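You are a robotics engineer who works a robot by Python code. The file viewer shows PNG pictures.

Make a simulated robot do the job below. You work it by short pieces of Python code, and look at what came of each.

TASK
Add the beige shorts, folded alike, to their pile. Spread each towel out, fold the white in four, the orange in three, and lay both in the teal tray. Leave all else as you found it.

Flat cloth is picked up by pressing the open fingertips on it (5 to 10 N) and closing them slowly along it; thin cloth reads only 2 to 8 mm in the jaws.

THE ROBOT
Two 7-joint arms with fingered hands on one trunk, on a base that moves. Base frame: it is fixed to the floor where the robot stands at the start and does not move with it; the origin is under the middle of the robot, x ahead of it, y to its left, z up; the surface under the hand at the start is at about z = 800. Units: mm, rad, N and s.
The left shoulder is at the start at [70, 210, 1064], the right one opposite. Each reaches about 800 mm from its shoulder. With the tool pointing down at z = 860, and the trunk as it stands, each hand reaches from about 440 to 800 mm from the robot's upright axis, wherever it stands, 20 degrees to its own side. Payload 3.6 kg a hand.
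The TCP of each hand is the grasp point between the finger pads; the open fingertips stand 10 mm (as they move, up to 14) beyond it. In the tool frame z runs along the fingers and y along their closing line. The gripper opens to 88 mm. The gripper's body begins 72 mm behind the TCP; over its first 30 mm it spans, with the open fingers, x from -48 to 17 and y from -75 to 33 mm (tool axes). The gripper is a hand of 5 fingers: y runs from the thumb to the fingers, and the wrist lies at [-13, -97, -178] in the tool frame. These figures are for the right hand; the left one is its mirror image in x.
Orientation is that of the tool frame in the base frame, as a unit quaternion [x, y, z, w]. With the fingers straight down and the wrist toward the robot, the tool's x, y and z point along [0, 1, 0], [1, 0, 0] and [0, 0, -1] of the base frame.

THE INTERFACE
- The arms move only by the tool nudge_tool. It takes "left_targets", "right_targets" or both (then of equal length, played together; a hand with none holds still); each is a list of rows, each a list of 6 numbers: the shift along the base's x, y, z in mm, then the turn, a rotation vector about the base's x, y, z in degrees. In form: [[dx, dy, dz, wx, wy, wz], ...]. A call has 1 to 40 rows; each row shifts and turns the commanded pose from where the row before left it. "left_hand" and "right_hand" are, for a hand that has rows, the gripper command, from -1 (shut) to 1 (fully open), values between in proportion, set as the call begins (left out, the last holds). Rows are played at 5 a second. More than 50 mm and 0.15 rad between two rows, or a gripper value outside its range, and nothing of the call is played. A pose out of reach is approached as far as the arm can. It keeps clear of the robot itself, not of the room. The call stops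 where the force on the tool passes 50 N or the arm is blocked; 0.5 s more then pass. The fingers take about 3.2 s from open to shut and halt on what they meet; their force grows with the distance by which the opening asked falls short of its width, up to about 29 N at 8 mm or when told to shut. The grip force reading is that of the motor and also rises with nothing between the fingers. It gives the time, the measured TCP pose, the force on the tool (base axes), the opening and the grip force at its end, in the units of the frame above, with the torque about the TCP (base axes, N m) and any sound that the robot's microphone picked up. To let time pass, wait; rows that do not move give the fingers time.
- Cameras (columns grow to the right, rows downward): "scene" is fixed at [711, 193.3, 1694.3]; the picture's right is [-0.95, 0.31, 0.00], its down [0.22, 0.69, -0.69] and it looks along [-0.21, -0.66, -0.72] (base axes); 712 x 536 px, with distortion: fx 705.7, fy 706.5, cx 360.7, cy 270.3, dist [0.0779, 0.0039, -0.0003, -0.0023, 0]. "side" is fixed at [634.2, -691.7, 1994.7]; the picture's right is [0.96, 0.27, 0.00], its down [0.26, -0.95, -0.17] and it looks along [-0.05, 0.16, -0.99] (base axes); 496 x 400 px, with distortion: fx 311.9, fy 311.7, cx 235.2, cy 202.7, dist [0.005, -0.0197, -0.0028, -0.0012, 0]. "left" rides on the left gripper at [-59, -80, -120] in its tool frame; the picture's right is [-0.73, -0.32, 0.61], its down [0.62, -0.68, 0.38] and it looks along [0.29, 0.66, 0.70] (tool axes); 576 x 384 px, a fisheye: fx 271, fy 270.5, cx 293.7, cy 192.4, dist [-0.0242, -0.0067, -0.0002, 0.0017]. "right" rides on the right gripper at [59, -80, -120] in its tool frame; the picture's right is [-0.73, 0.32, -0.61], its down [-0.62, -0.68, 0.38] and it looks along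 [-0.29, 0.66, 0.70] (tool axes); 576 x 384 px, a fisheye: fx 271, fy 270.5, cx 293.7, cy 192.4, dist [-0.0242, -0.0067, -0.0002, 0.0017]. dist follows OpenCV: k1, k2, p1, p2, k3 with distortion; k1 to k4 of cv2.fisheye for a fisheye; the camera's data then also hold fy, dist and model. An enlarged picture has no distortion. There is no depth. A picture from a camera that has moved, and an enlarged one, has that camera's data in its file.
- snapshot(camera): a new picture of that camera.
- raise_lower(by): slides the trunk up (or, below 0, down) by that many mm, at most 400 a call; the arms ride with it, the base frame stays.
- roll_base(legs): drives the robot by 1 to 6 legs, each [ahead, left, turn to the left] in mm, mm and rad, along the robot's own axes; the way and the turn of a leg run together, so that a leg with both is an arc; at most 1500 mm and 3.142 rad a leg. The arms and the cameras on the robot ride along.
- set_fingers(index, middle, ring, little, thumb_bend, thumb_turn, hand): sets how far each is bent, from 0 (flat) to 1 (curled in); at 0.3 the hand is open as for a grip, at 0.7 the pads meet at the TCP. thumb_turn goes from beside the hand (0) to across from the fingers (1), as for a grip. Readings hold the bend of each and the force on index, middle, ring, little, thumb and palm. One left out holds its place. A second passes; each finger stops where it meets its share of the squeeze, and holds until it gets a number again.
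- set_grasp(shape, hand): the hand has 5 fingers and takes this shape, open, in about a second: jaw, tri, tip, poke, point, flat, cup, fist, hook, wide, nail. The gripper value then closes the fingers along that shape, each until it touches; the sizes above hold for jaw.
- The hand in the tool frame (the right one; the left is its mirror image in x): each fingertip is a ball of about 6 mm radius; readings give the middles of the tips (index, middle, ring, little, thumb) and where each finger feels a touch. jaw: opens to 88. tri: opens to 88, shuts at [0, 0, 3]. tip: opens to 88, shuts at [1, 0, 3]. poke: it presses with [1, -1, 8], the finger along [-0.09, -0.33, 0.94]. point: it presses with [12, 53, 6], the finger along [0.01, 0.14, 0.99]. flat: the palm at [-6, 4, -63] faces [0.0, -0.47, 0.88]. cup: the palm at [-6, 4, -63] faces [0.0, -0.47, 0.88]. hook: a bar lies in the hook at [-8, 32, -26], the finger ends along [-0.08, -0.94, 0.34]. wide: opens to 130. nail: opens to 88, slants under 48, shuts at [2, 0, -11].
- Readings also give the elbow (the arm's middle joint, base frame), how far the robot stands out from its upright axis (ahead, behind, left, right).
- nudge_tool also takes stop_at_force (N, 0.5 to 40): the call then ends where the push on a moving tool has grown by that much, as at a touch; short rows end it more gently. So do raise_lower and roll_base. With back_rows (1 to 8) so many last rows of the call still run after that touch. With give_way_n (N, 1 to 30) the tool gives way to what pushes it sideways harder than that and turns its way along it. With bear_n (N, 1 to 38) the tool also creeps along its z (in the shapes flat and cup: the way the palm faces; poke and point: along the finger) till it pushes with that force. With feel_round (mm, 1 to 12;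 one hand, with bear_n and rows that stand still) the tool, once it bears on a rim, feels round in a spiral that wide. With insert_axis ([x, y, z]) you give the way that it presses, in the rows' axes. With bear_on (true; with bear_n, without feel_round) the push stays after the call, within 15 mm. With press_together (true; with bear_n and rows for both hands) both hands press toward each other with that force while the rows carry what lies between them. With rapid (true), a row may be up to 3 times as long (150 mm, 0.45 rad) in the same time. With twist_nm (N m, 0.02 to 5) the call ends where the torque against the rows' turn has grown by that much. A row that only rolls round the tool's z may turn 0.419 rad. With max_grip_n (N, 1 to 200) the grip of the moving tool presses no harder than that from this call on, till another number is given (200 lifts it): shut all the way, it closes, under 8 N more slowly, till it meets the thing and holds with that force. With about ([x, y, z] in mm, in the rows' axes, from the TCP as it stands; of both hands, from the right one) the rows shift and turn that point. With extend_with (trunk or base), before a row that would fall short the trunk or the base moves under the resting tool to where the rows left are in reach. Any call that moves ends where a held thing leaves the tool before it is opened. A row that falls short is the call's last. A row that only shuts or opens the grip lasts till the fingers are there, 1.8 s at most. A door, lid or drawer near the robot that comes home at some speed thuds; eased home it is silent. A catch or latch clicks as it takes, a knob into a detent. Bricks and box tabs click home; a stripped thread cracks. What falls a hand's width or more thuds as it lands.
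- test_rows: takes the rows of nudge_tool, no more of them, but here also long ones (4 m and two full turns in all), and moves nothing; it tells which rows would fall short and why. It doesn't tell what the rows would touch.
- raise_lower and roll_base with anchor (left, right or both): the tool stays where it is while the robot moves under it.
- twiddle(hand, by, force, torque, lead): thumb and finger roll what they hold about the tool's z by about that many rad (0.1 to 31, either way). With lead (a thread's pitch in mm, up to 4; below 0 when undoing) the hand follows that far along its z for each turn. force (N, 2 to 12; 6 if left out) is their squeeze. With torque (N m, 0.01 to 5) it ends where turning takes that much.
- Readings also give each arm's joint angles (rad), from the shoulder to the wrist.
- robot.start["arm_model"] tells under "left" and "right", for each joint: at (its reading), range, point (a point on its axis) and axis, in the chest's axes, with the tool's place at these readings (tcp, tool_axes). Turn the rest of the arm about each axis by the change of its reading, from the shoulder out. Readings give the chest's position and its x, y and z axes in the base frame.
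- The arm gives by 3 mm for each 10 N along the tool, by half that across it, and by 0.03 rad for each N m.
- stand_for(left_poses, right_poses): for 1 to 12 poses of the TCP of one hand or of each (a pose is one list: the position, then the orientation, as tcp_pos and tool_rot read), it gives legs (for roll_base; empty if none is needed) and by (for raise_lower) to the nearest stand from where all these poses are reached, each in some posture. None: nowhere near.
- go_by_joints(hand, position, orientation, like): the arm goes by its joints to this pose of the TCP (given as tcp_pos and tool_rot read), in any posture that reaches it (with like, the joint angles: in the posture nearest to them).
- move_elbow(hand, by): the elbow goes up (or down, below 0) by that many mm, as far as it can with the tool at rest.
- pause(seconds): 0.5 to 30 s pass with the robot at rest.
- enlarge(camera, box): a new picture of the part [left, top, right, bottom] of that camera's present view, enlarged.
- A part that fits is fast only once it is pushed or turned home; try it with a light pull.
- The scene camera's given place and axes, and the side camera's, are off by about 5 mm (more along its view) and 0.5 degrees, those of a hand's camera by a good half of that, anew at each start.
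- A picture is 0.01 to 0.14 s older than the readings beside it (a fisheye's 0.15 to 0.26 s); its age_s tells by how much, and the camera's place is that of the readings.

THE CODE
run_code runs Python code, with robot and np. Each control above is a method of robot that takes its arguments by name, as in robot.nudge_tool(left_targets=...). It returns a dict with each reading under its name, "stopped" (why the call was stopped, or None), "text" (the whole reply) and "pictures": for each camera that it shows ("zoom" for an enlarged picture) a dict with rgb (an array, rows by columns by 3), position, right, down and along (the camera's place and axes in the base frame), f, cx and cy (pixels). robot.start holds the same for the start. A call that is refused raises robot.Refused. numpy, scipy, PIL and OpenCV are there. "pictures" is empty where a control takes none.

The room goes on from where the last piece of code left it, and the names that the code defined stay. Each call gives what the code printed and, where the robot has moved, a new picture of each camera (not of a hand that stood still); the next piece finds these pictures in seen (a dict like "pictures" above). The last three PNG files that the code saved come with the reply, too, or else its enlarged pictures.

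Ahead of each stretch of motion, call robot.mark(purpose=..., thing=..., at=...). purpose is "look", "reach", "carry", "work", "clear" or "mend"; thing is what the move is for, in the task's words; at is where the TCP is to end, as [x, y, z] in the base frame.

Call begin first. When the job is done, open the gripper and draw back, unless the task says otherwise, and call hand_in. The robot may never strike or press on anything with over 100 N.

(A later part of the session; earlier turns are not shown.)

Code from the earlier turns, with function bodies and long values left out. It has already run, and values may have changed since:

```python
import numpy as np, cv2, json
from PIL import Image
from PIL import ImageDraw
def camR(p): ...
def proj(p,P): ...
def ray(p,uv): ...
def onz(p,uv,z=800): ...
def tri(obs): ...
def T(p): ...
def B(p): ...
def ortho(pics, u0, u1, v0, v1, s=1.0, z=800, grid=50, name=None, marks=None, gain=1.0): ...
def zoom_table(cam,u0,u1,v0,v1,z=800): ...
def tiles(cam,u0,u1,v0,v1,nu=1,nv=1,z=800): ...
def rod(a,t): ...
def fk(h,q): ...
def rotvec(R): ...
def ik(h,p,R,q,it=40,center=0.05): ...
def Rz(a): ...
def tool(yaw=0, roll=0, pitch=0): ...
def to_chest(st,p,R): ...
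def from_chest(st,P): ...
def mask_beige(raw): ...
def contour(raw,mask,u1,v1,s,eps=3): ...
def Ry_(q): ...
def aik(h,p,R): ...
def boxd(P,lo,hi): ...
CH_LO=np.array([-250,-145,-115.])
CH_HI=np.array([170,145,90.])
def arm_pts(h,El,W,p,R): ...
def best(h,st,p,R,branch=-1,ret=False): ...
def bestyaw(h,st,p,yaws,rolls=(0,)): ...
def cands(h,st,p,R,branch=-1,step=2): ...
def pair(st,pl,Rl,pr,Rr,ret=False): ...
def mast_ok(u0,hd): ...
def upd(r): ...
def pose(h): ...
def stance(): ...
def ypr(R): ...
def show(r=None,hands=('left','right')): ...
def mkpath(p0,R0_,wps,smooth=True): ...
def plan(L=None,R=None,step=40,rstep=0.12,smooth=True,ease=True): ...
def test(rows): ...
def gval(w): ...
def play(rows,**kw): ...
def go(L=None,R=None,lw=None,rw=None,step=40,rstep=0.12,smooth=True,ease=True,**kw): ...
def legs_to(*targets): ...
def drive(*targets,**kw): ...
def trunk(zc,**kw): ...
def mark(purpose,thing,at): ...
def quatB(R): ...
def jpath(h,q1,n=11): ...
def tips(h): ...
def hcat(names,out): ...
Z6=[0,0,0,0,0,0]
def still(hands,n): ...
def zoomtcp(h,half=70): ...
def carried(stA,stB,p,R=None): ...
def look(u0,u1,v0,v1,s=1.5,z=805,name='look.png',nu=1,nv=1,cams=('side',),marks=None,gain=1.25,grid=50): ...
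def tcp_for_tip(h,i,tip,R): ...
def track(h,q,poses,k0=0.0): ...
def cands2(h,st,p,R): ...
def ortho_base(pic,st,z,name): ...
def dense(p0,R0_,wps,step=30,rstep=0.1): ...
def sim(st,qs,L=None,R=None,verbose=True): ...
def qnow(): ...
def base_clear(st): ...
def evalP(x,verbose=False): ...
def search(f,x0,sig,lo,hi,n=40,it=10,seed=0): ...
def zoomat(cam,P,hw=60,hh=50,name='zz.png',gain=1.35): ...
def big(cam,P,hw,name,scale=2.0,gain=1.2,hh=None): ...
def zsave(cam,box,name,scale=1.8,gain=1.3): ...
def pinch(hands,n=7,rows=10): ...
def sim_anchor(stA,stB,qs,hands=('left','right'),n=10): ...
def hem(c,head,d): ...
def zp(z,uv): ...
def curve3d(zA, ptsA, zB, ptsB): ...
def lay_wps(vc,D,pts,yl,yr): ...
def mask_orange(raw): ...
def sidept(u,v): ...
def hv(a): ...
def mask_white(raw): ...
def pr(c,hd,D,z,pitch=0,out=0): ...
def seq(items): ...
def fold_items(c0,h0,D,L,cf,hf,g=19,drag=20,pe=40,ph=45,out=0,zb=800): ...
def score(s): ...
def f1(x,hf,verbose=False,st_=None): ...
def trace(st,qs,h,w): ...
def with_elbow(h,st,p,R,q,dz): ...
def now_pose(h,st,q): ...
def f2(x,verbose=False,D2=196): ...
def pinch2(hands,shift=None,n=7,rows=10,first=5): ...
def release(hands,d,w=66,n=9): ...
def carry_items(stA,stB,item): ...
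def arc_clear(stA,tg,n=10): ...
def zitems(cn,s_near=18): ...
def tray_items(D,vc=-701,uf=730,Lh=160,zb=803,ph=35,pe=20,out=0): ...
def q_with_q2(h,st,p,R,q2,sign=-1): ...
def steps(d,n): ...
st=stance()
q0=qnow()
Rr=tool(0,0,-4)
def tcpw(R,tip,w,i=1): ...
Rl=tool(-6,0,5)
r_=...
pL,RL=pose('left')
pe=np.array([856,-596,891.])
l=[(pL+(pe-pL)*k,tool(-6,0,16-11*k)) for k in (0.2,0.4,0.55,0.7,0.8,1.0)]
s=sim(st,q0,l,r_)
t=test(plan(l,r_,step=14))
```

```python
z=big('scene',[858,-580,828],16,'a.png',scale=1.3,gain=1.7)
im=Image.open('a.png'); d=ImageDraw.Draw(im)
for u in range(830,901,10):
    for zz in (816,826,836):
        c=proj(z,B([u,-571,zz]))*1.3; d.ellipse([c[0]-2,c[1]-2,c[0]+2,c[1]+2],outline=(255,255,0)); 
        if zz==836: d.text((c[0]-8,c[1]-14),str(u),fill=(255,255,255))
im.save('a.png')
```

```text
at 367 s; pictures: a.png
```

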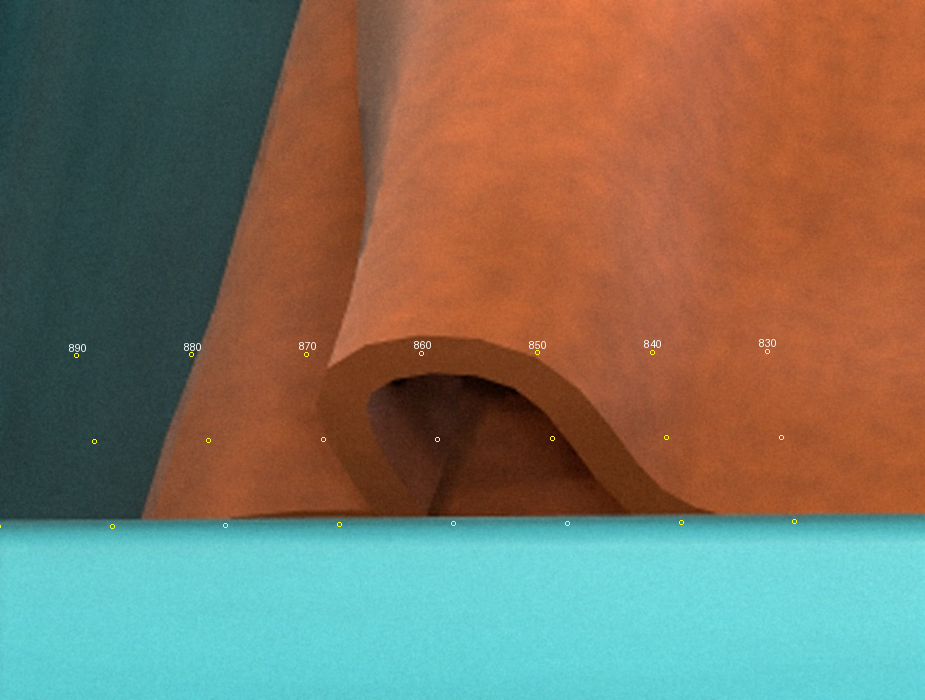

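```python
mark('mend','orange towel',[856,-596,831])
r=upd(robot.raise_lower(by=-60,stop_at_force=6)); show(); print(np.round(tips('left')))
zsave('left',[200,110,420,330],'c.png',1.0,1.8)
if not r['stopped']:
    r=play(still(('left',),9),left_hand=-1); show(hands=('left',)); print(r['left_fingertips'])
    zsave('left',[200,110,420,330],'d.png',1.0,1.8); hcat(['c.png','d.png'],'cd.png')
    big('scene',[858,-590,828],30,'a.png',scale=1.0,gain=1.7)
```

```text
stopped: None | t 370.8 | stance [ 220.12 -517.14  -11.42 1302.4 ]
  left p [ 856.7 -596.4  831.1] ypr [-6. -0.  5.] F [-1.5 -0.3 -0.2] w 43.2 gf 0.0 ff [0.0, 0.1, 0.0, 0.0, 0.0, 0.0] 
      q [0.71, -0.014, -0.782, 0.796, -0.094, -0.836, 0.918] el [ 530. -389. 1084.]
  right p [ 724.3 -789.6  881.1] ypr [ 0. -0. 15.] F [-0.9  1.5  0.8] w 31.0 gf 0.1 ff [0.0, 0.0, 0.0, 0.0, 0.1, 0.1] 
      q [0.127, 0.276, -0.278, 1.682, 0.192, -0.82, 0.134] el [ 290. -823. 1011.]
[[ 884. -603.  829.]
 [ 886. -591.  831.]
 [ 887. -576.  833.]
 [ 890. -563.  844.]
 [ 828. -594.  825.]]
stopped: None | t 374.8 | stance [ 220.12 -517.14  -11.42 1302.4 ]
  left p [ 856.7 -596.4  831.2] ypr [-6. -0.  5.] F [-1.7 -0.4  0.5] w 0.0 gf 28.8 ff [0.1, 0.0, 0.0, 0.0, 0.0, 0.0] 
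      q [0.71, -0.014, -0.782, 0.796, -0.094, -0.836, 0.918] el [ 530. -389. 1084.]
[[-6.0, 2.8, 4.1], [9.4, 4.8, 4.4], [23.9, -0.6, 0.3], [34.6, 1.1, -11.9], [0.1, -10.0, 4.3]]
at 375 s; pictures: scene, right, left, side, cd.png, a.png
```

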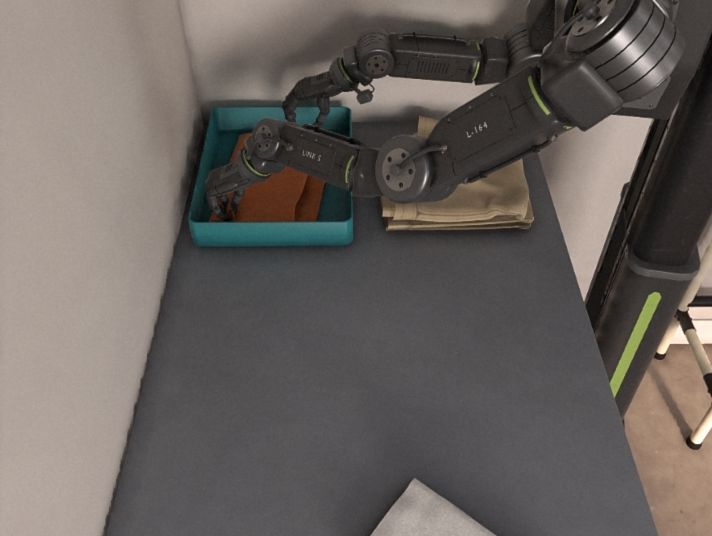

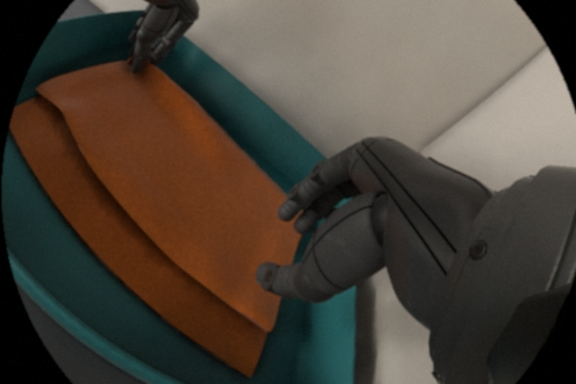

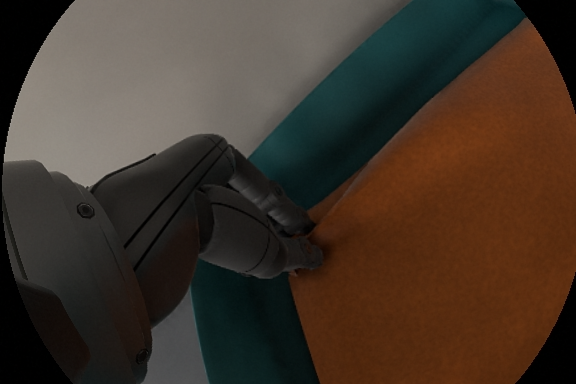

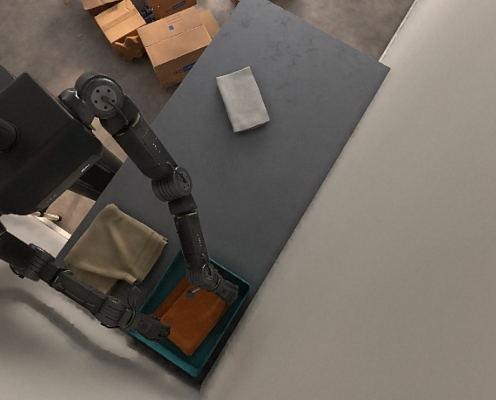

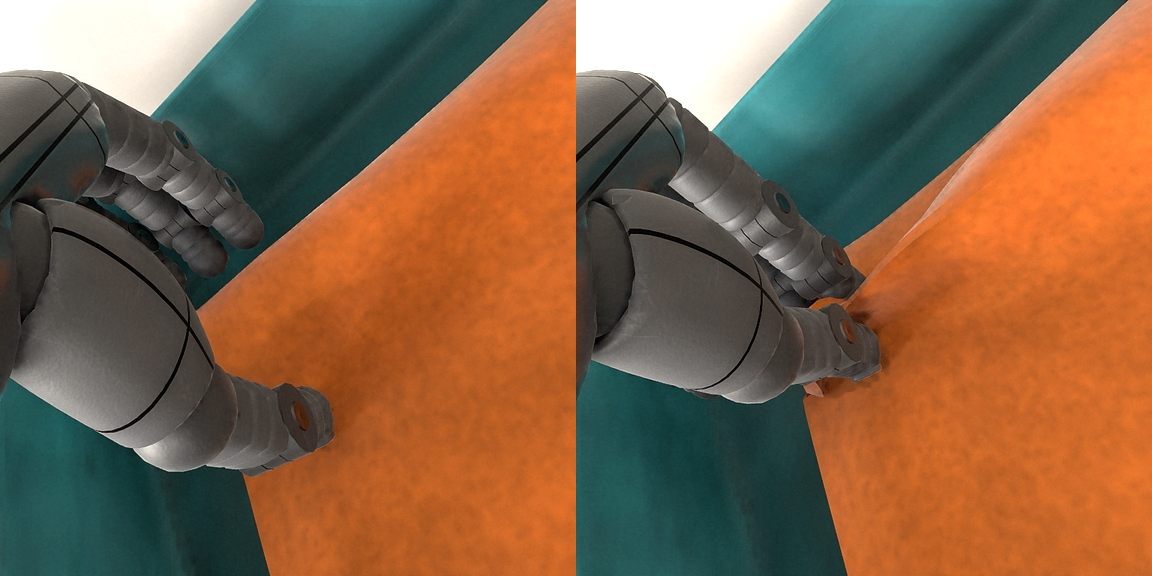

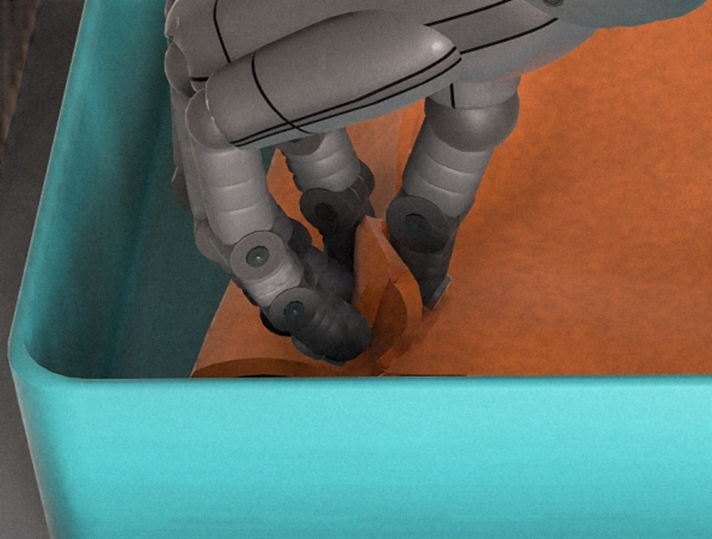

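```python
pL,RL=pose('left'); mark('mend','orange towel',pL+[7,2,35])
r=go(L=[(pL+[7,2,35],RL)],step=9); show(hands=('left',))
big('scene',[858,-590,845],34,'a.png',scale=1.0,gain=1.7)
r=play({'left_targets':steps([0,0,8],6)+[Z6]*2},left_hand=gval(46)); show(hands=('left',))
big('scene',[858,-590,845],34,'b.png',scale=1.0,gain=1.7); hcat(['a.png','b.png'],'ab.png')
zsave('left',[200,90,440,330],'c.png',1.2,1.8)
```

```text
stopped: None | t 376.3 | stance [ 220.12 -517.14  -11.42 1302.4 ]
  left p [ 863.3 -593.8  865.5] ypr [-6. -0.  5.] F [-1.2 -0.5 -1.5] w 0.0 gf 29.4 ff [0.0, 0.0, 0.1, 0.0, 0.0, 0.0] 
      q [0.714, 0.024, -0.759, 0.934, -0.047, -0.946, 0.86] el [ 534. -377. 1084.]
stopped: None | t 377.9 | stance [ 220.12 -517.14  -11.42 1302.4 ]
  left p [ 863.7 -593.7  873.6] ypr [-6. -0.  5.] F [-0.8  0.1 -1.2] w 46.0 gf 0.1 ff [0.0, 0.1, 0.1, 0.1, 0.1, 0.0] 
      q [0.716, 0.031, -0.756, 0.965, -0.04, -0.974, 0.85] el [ 535. -375. 1084.]
at 378 s; pictures: scene, left, side, ab.png, c.png
```

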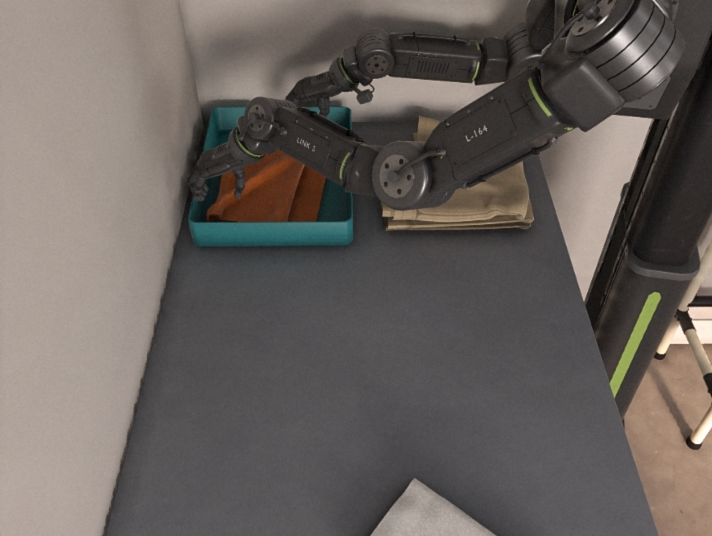

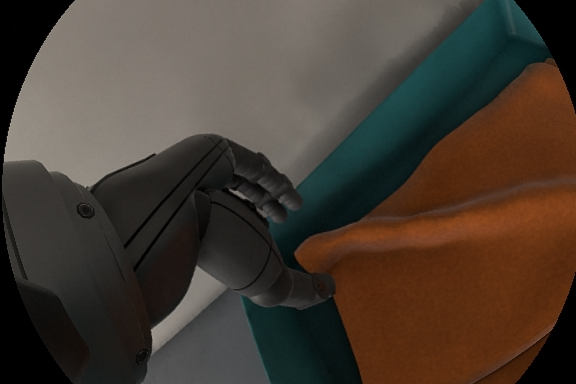

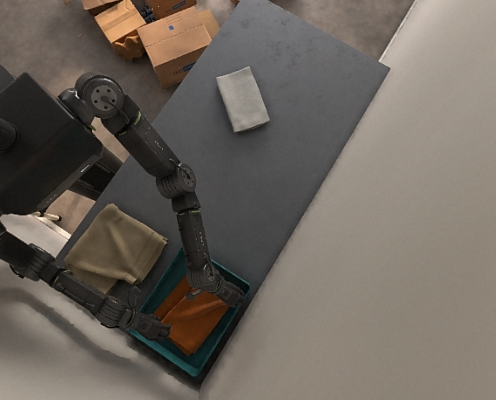

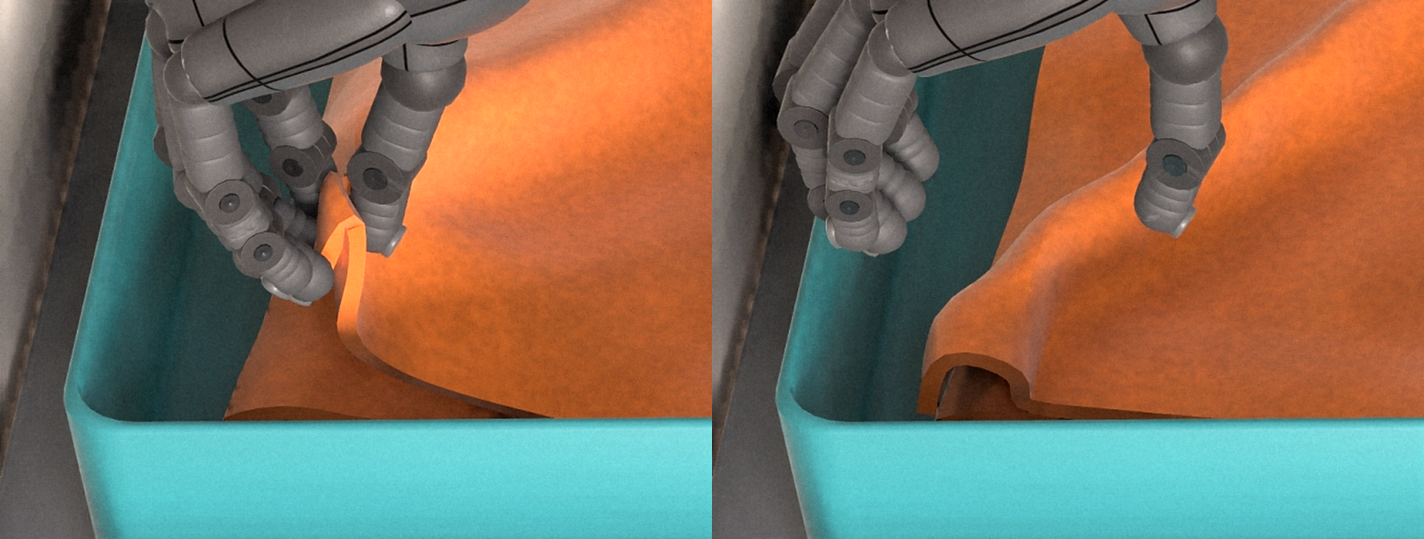

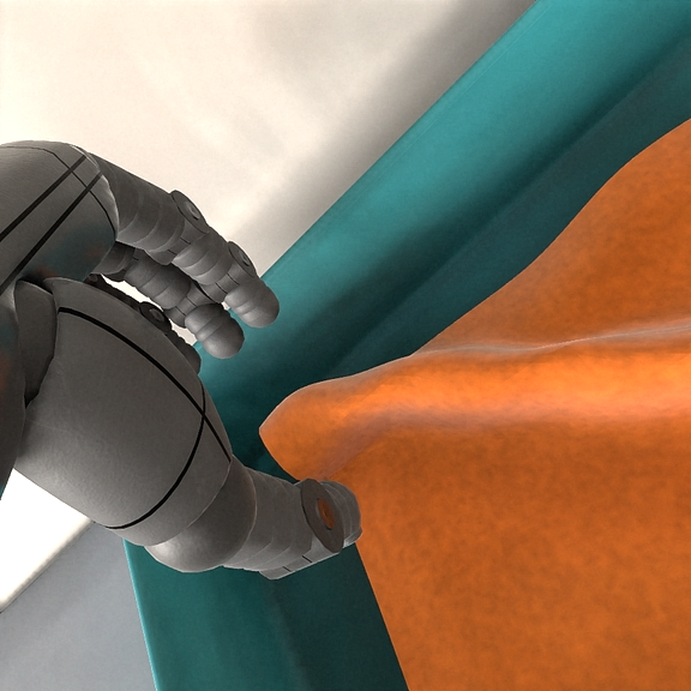

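```python
raws=look(640,930,-890,-520,1.7,z=818,cams=('side','right'),name='a.png',gain=1.7)
zsave('right',[0,20,330,384],'b.png',1.5,1.9)
big('scene',[790,-660,830],75,'c.png',scale=1.4,gain=1.5)
```

```text
at 378 s; pictures: a.png, b.png, c.png
```

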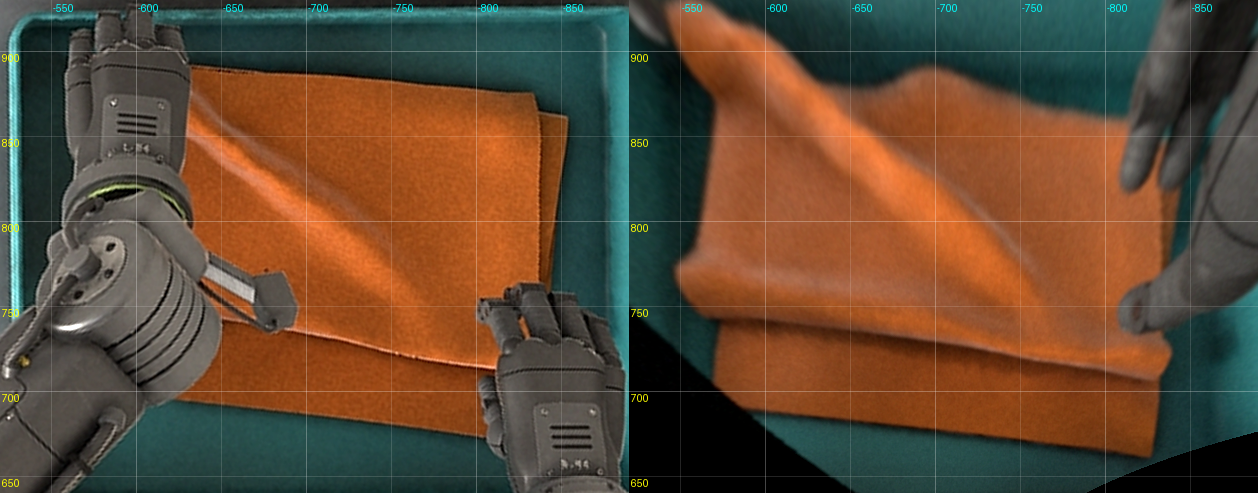

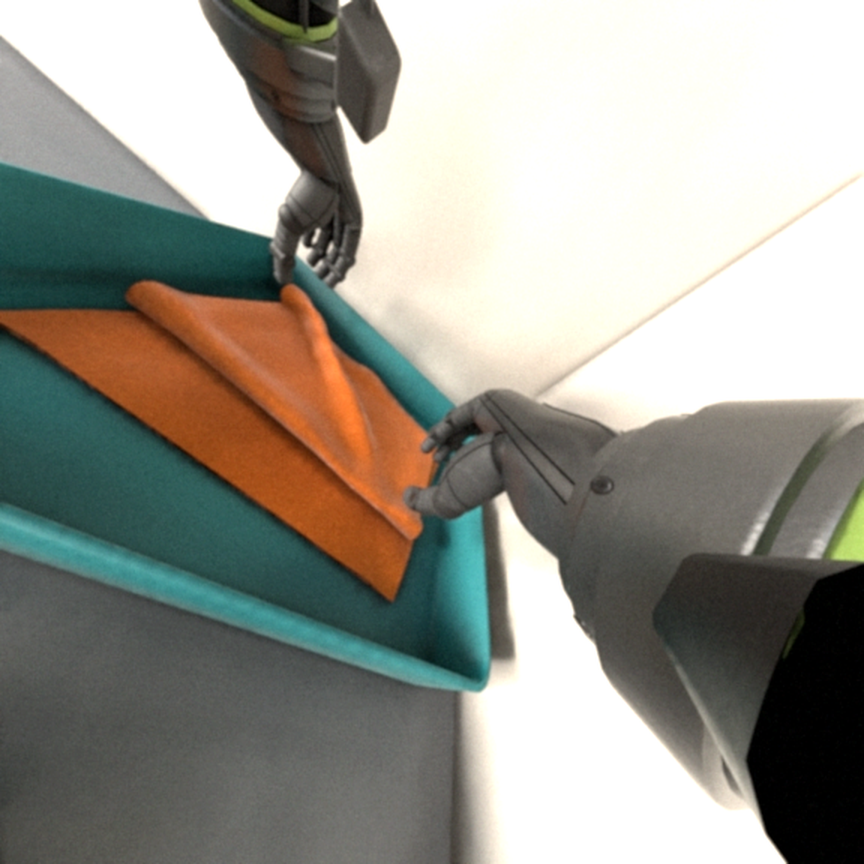

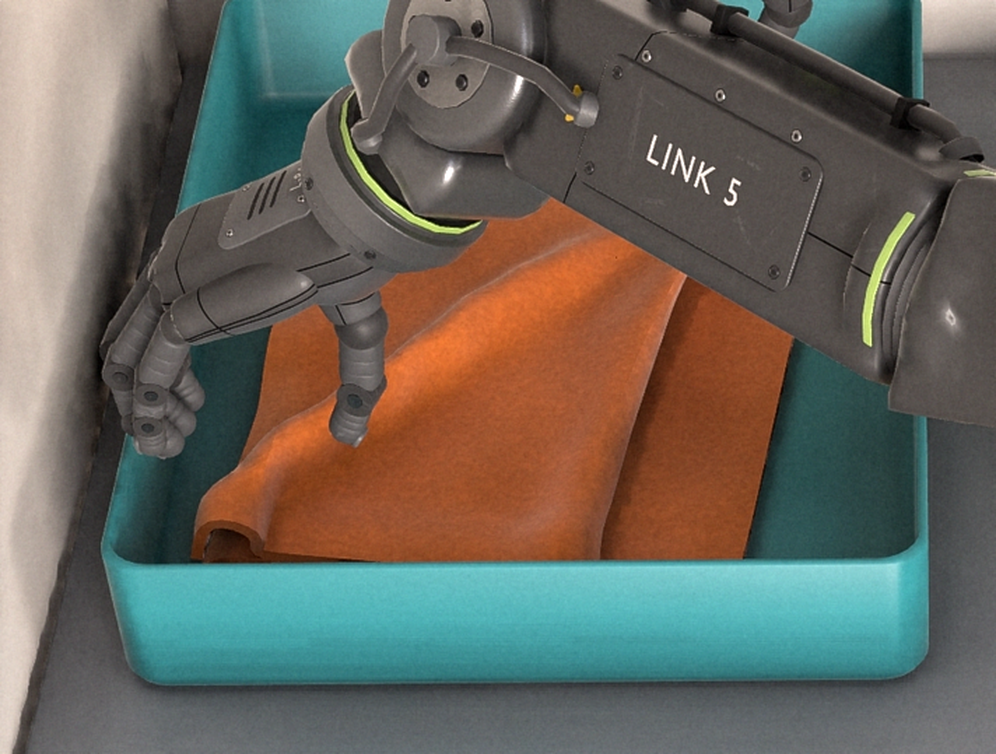

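```python
Rl=tool(-6,0,-3); pL,RL=pose('left')
l=[(pL+[-25,0,8],RL),(np.array([760,-603,872.]),Rl)]
t=test(plan(l,None,step=22))
if 'every row' in t:
    mark('mend','orange towel',l[-1][0])
    r=go(L=l,lw=30,step=22); show(hands=('left',))
    raws=look(660,930,-890,-520,1.7,z=818,cams=('side','left'),name='a.png',gain=1.7)
    z=big('scene',[810,-580,828],62,'b.png',scale=1.6,gain=1.6,hh=30)
    im=Image.open('b.png'); d=ImageDraw.Draw(im)
    for u in range(720,911,10):
        for zz in (816,826,836):
            c=proj(z,B([u,-568,zz]))*1.6; d.ellipse([c[0]-1.5,c[1]-1.5,c[0]+1.5,c[1]+1.5],outline=(255,255,0)); 
            if zz==836 and u%20==0: d.text((c[0]-8,c[1]-14),str(u),fill=(255,255,255))
    im.save('b.png')
    zsave('right',[0,120,200,300],'c.png',1.3,1.9)
```

```text
6 rows: every row is in reach
stopped: None | t 379.7 | stance [ 220.12 -517.14  -11.42 1302.4 ]
  left p [ 759.9 -603.3  872.4] ypr [-6.  0. -3.] F [-0.4  0.1 -1.1] w 28.8 gf 0.0 ff [0.1, 0.0, 0.0, 0.0, 0.0, 0.0] 
      q [0.508, 0.08, -0.77, 1.384, -0.045, -1.3, 0.866] el [ 489. -352. 1044.]
at 380 s; pictures: scene, left, side, a.png, b.png, c.png
```

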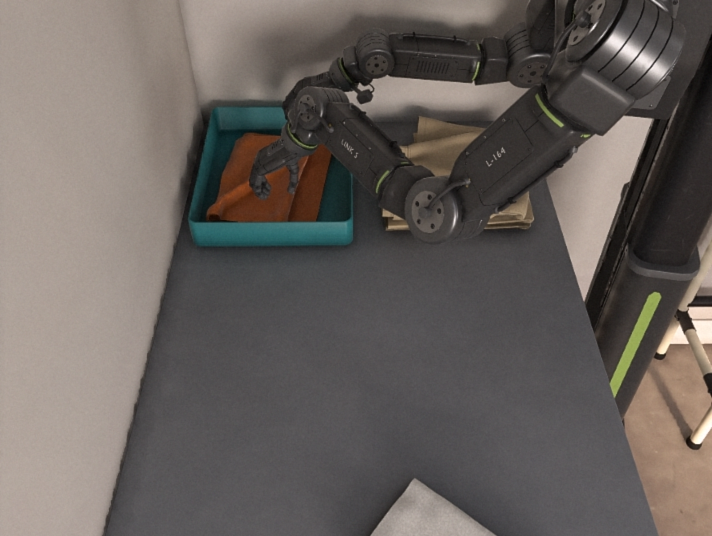

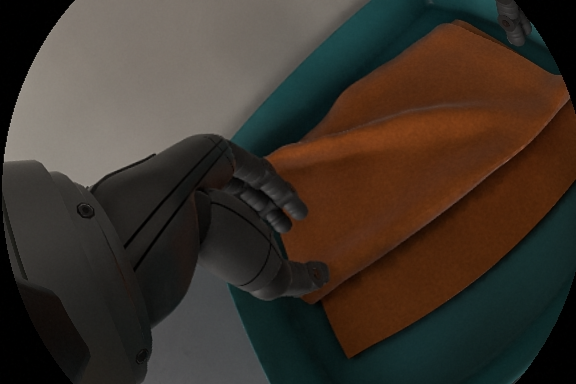

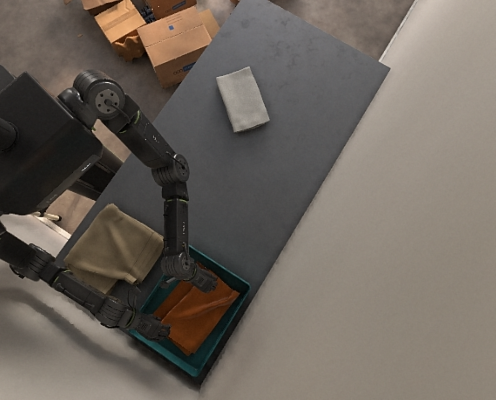

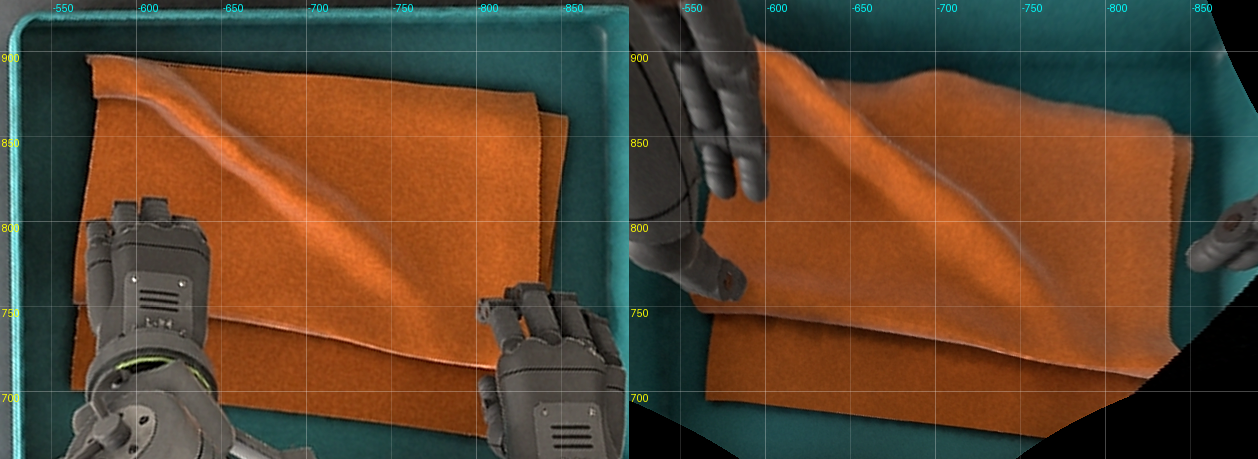

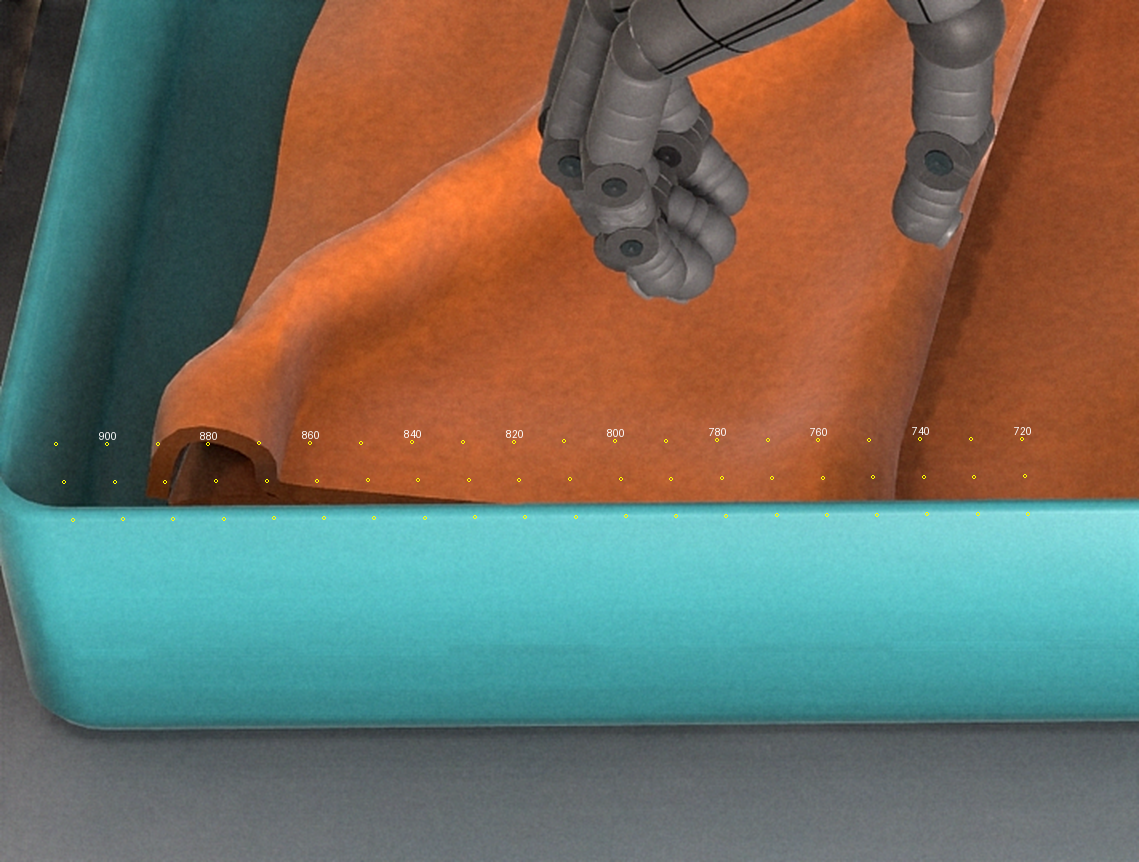

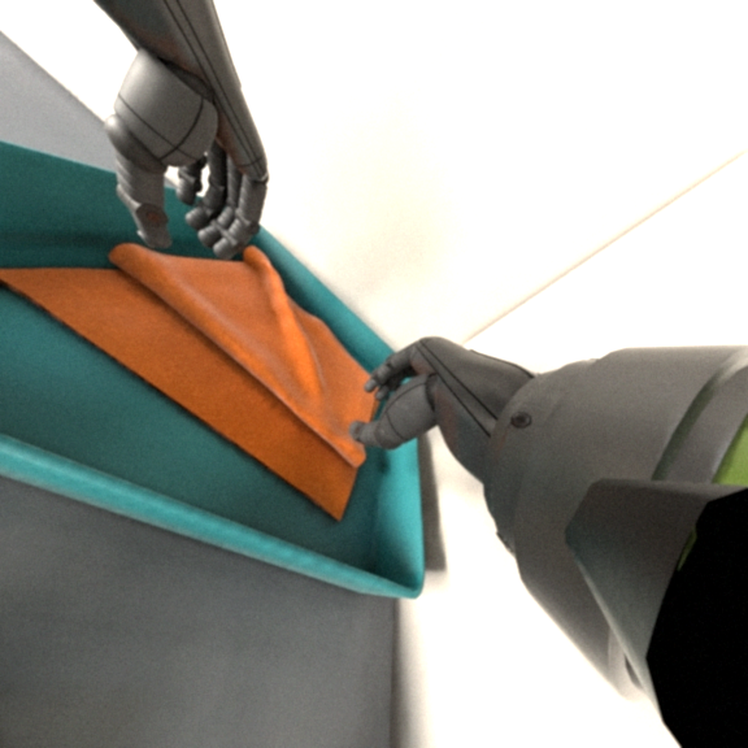

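```python
Rl=tool(-5,0,-1)
l=[(tcpw(Rl,[774,-599,845],29),Rl),(tcpw(Rl,[770,-599,827],29),Rl),(tcpw(Rl,[756,-597.5,826],29),Rl),(tcpw(Rl,[742,-596,824],29),Rl),(tcpw(Rl,[741,-596,838],29),Rl),(tcpw(Rl,[745,-596,868],29),Rl)]
t=test(plan(l,None,step=8))
if 'every row' in t:
    mark('mend','orange towel',l[3][0])
    r=go(L=l,step=8); show(hands=('left',))
    raws=look(660,930,-890,-520,1.7,z=818,cams=('side','left'),name='a.png',gain=1.7)
    big('scene',[790,-660,830],75,'c.png',scale=1.4,gain=1.5)
    zsave('right',[0,120,300,380],'b.png',1.3,1.9)
```

```text
17 rows: every row is in reach
stopped: None | t 383.5 | stance [ 220.12 -517.14  -11.42 1301.9 ]
  left p [ 723.6 -594.1  872. ] ypr [-5.  0. -1.] F [-1.   0.7 -0.9] w 28.8 gf 0.1 ff [0.1, 0.0, 0.1, 0.1, 0.0, 0.1] 
      q [0.407, 0.127, -0.799, 1.555, -0.113, -1.361, 0.918] el [ 465. -332. 1028.]
at 383 s; pictures: scene, left, side, a.png, c.png, b.png
```

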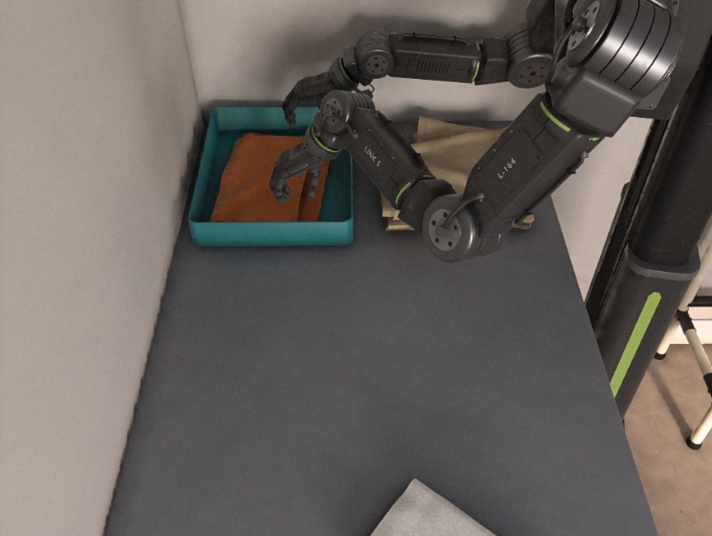

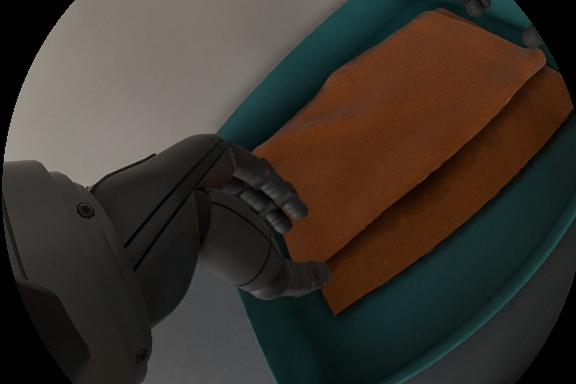

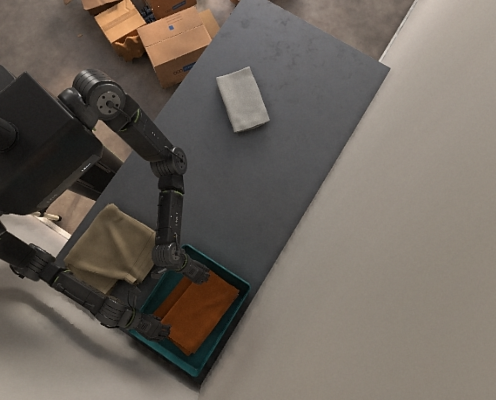

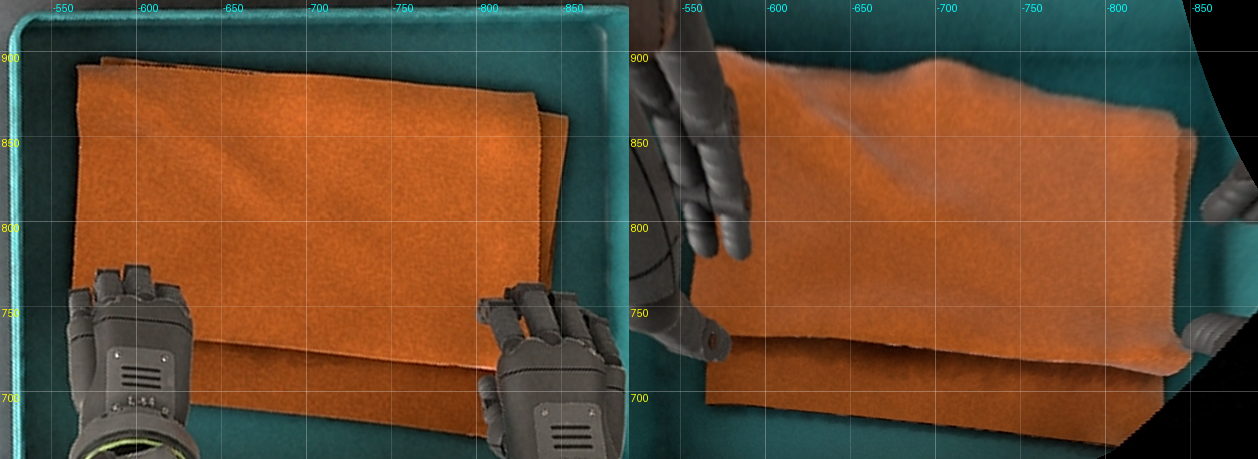

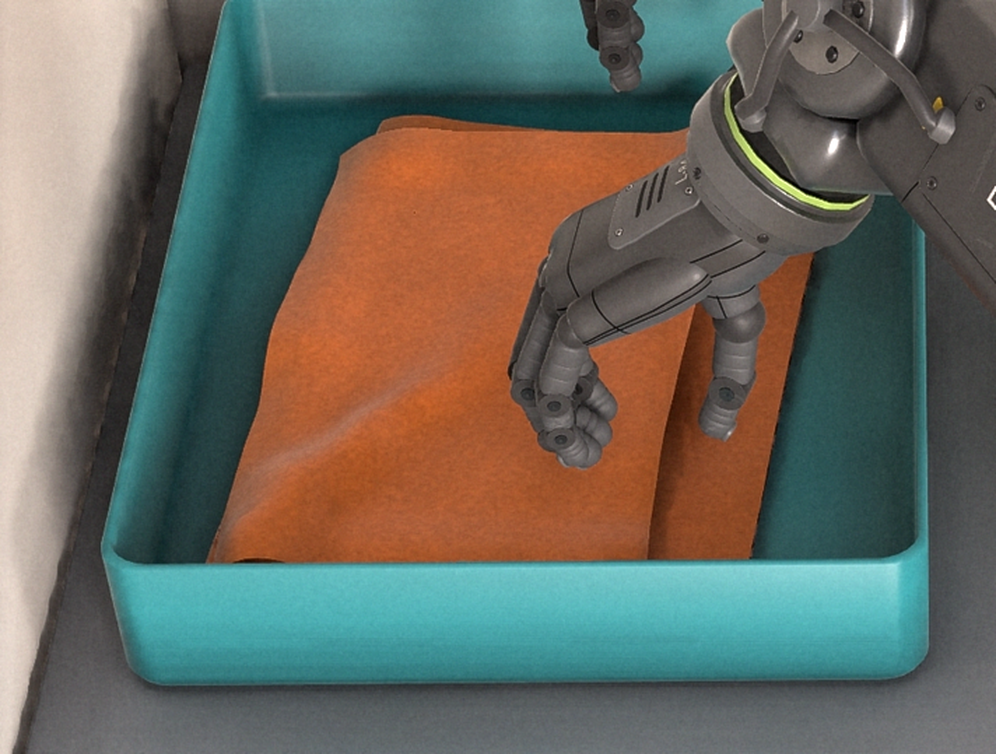

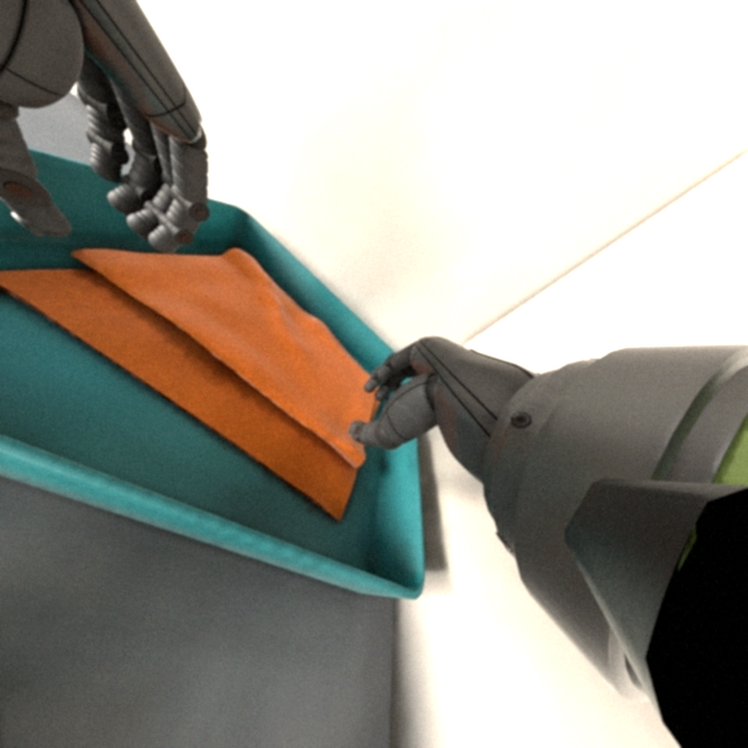

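```python
mark('clear','orange towel',pose('right')[0]+[0,0,58])
r=trunk(1360); st=stance(); q0=qnow()
Rr=tool(-3,0,-1)
r_=[(tcpw(Rr,[742,-806,865],30),tool(-2,0,5)),(tcpw(Rr,[738,-806,828],30),Rr),(tcpw(Rr,[724,-808,826],30),Rr),(tcpw(Rr,[714,-810,824],30),Rr),(tcpw(Rr,[714,-810,840],30),Rr),(np.array([715,-790,930.]),tool(0,0,15))]
s=sim(st,q0,None,r_); t=test(plan(None,r_,step=16))
if 'every row' in t and s['right']['vmin']>-840:
    mark('mend','orange towel',r_[3][0])
    r=go(R=r_[:2],step=25); r=go(R=r_[2:5],step=8); r=go(R=r_[5:],step=30); show()
    raws=look(640,930,-890,-520,1.7,z=818,cams=('side','right'),name='a.png',gain=1.7)
    big('scene',[770,-700,830],105,'b.png',scale=1.4,gain=1.3)
    print(arc_clear(stance(),(140,-180,35))[0])
```

```text
right {'err': 0.0, 'mg': 0.54, 'j': 6, 'q2min': 0.23, 'q4min': 1.25, 'q6': 0.87, 'dq': 0.04, 'chest': 151, 'vmin': -835, 'vmax': -803, 'zmin': 1008, 'el': [285.0, -835.0, 1071.0], 'q': [0.1, 0.33, -0.32, 1.69, 0.19, -0.79, 0.2]}
17 rows: every row is in reach
stopped: None | t 389.5 | stance [ 220.12 -517.14  -11.42 1359.2 ]
  left p [ 723.9 -594.3  930.4] ypr [-5.  0. -1.] F [-0.7 -0.1 -0.9] w 28.8 gf 0.0 ff [0.0, 0.1, 0.0, 0.0, 0.1, 0.0] 
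      q [0.417, 0.136, -0.815, 1.557, -0.101, -1.367, 0.93] el [ 467. -331. 1087.]
  right p [ 714.8 -790.3  930.5] ypr [-0. -0. 15.] F [-0.   0.8  0.6] w 31.0 gf 0.0 ff [0.1, 0.0, 0.0, 0.1, 0.1, 0.0] 
      q [0.096, 0.278, -0.272, 1.693, 0.18, -0.803, 0.14] el [ 282. -821. 1066.]
[50, 58, 68, 68, 60, 54, 51, 51, 53, 58, 66]
at 390 s; pictures: scene, right, left, side, a.png, b.png
```

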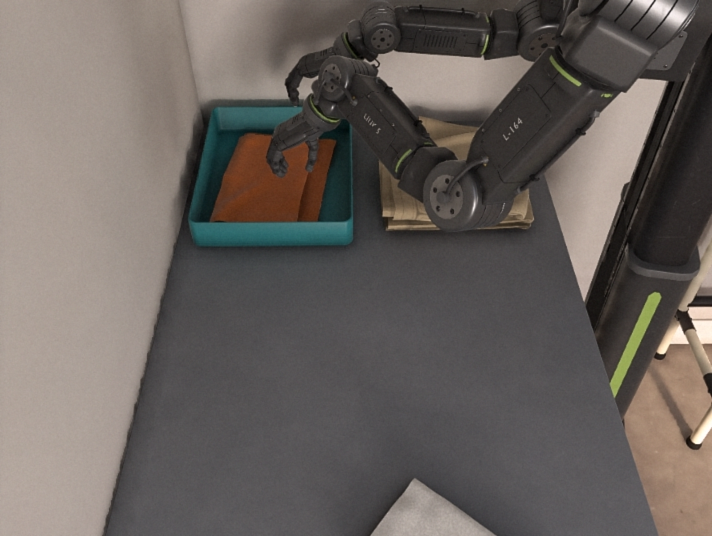

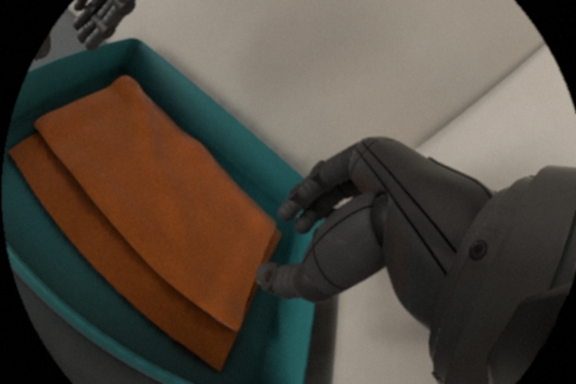

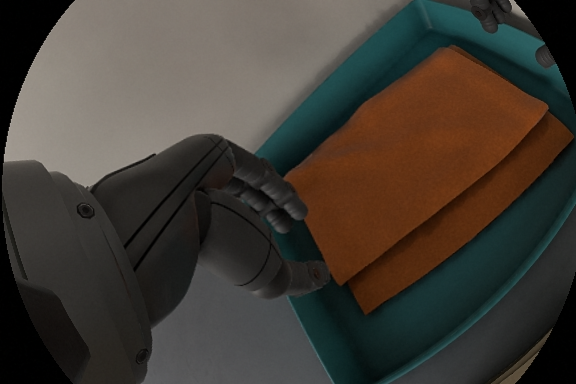

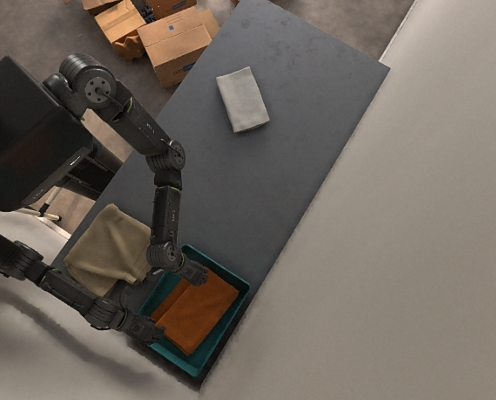

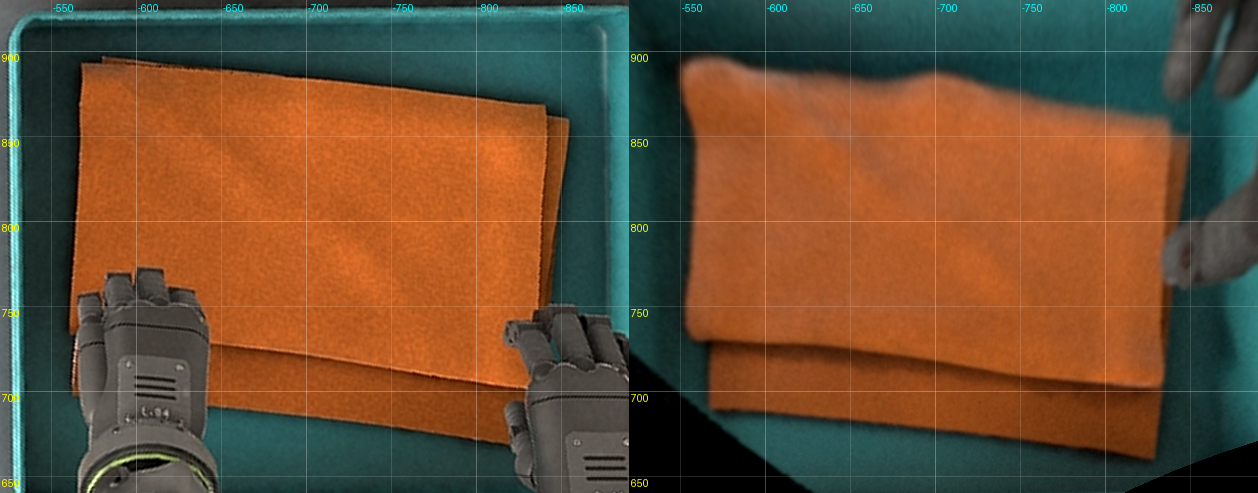

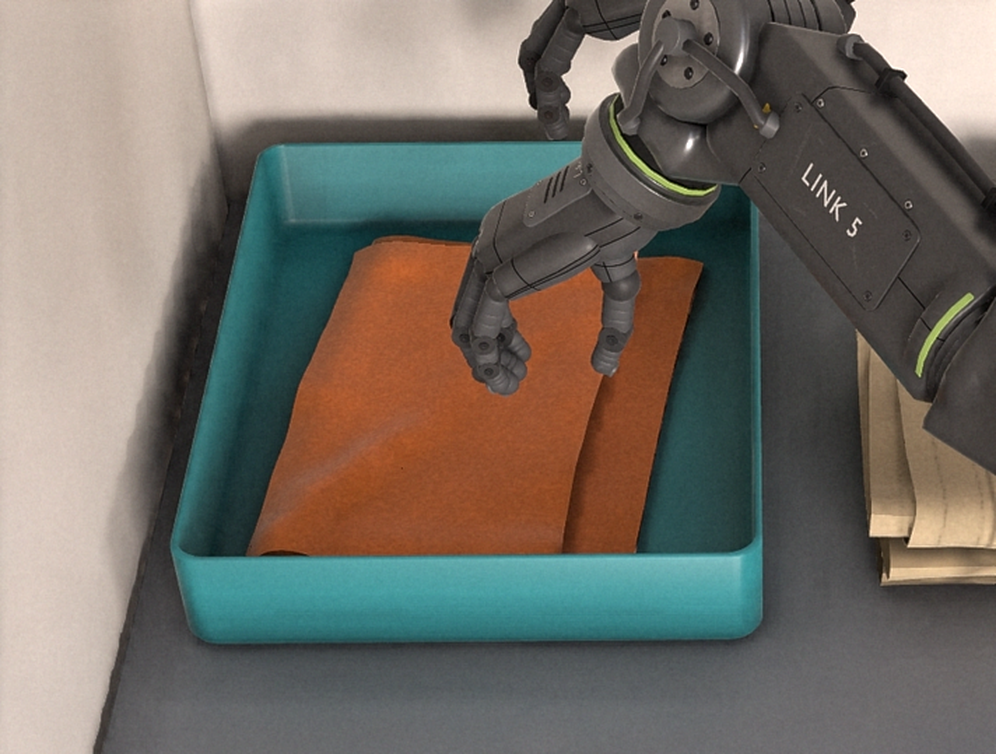

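```python
mark('reach','white towel',[533,-39,822])
r=drive((140,-180,35)); show()
raws=look(300,700,-100,300,1.6,z=812,cams=('side','scene'),nu=1,nv=1)
rl=look(300,700,-100,300,1.4,z=812,cams=('left','right'),name='a.png')
```

```text
stopped: None | t 392.6 | stance [ 124.31 -179.65   37.05 1359.2 ]
  left p [525.3 148.8 930.3] ypr [43.  0. -1.] F [-0.5 -1.  -0.4] w 28.8 gf 0.2 ff [0.0, 0.1, 0.1, 0.1, 0.0, 0.0] 
      q [0.417, 0.136, -0.815, 1.557, -0.103, -1.367, 0.93] el [ 159.  133. 1087.]
  right p [665.8  11.9 930.5] ypr [48. -0. 15.] F [-1.5  0.1  0.4] w 31.0 gf 0.1 ff [0.0, 0.0, 0.0, 0.0, 0.0, 0.1] 
      q [0.096, 0.278, -0.272, 1.693, 0.18, -0.803, 0.14] el [ 401. -333. 1066.]
at 393 s; pictures: scene, right, left, side, look.png, a.png
```

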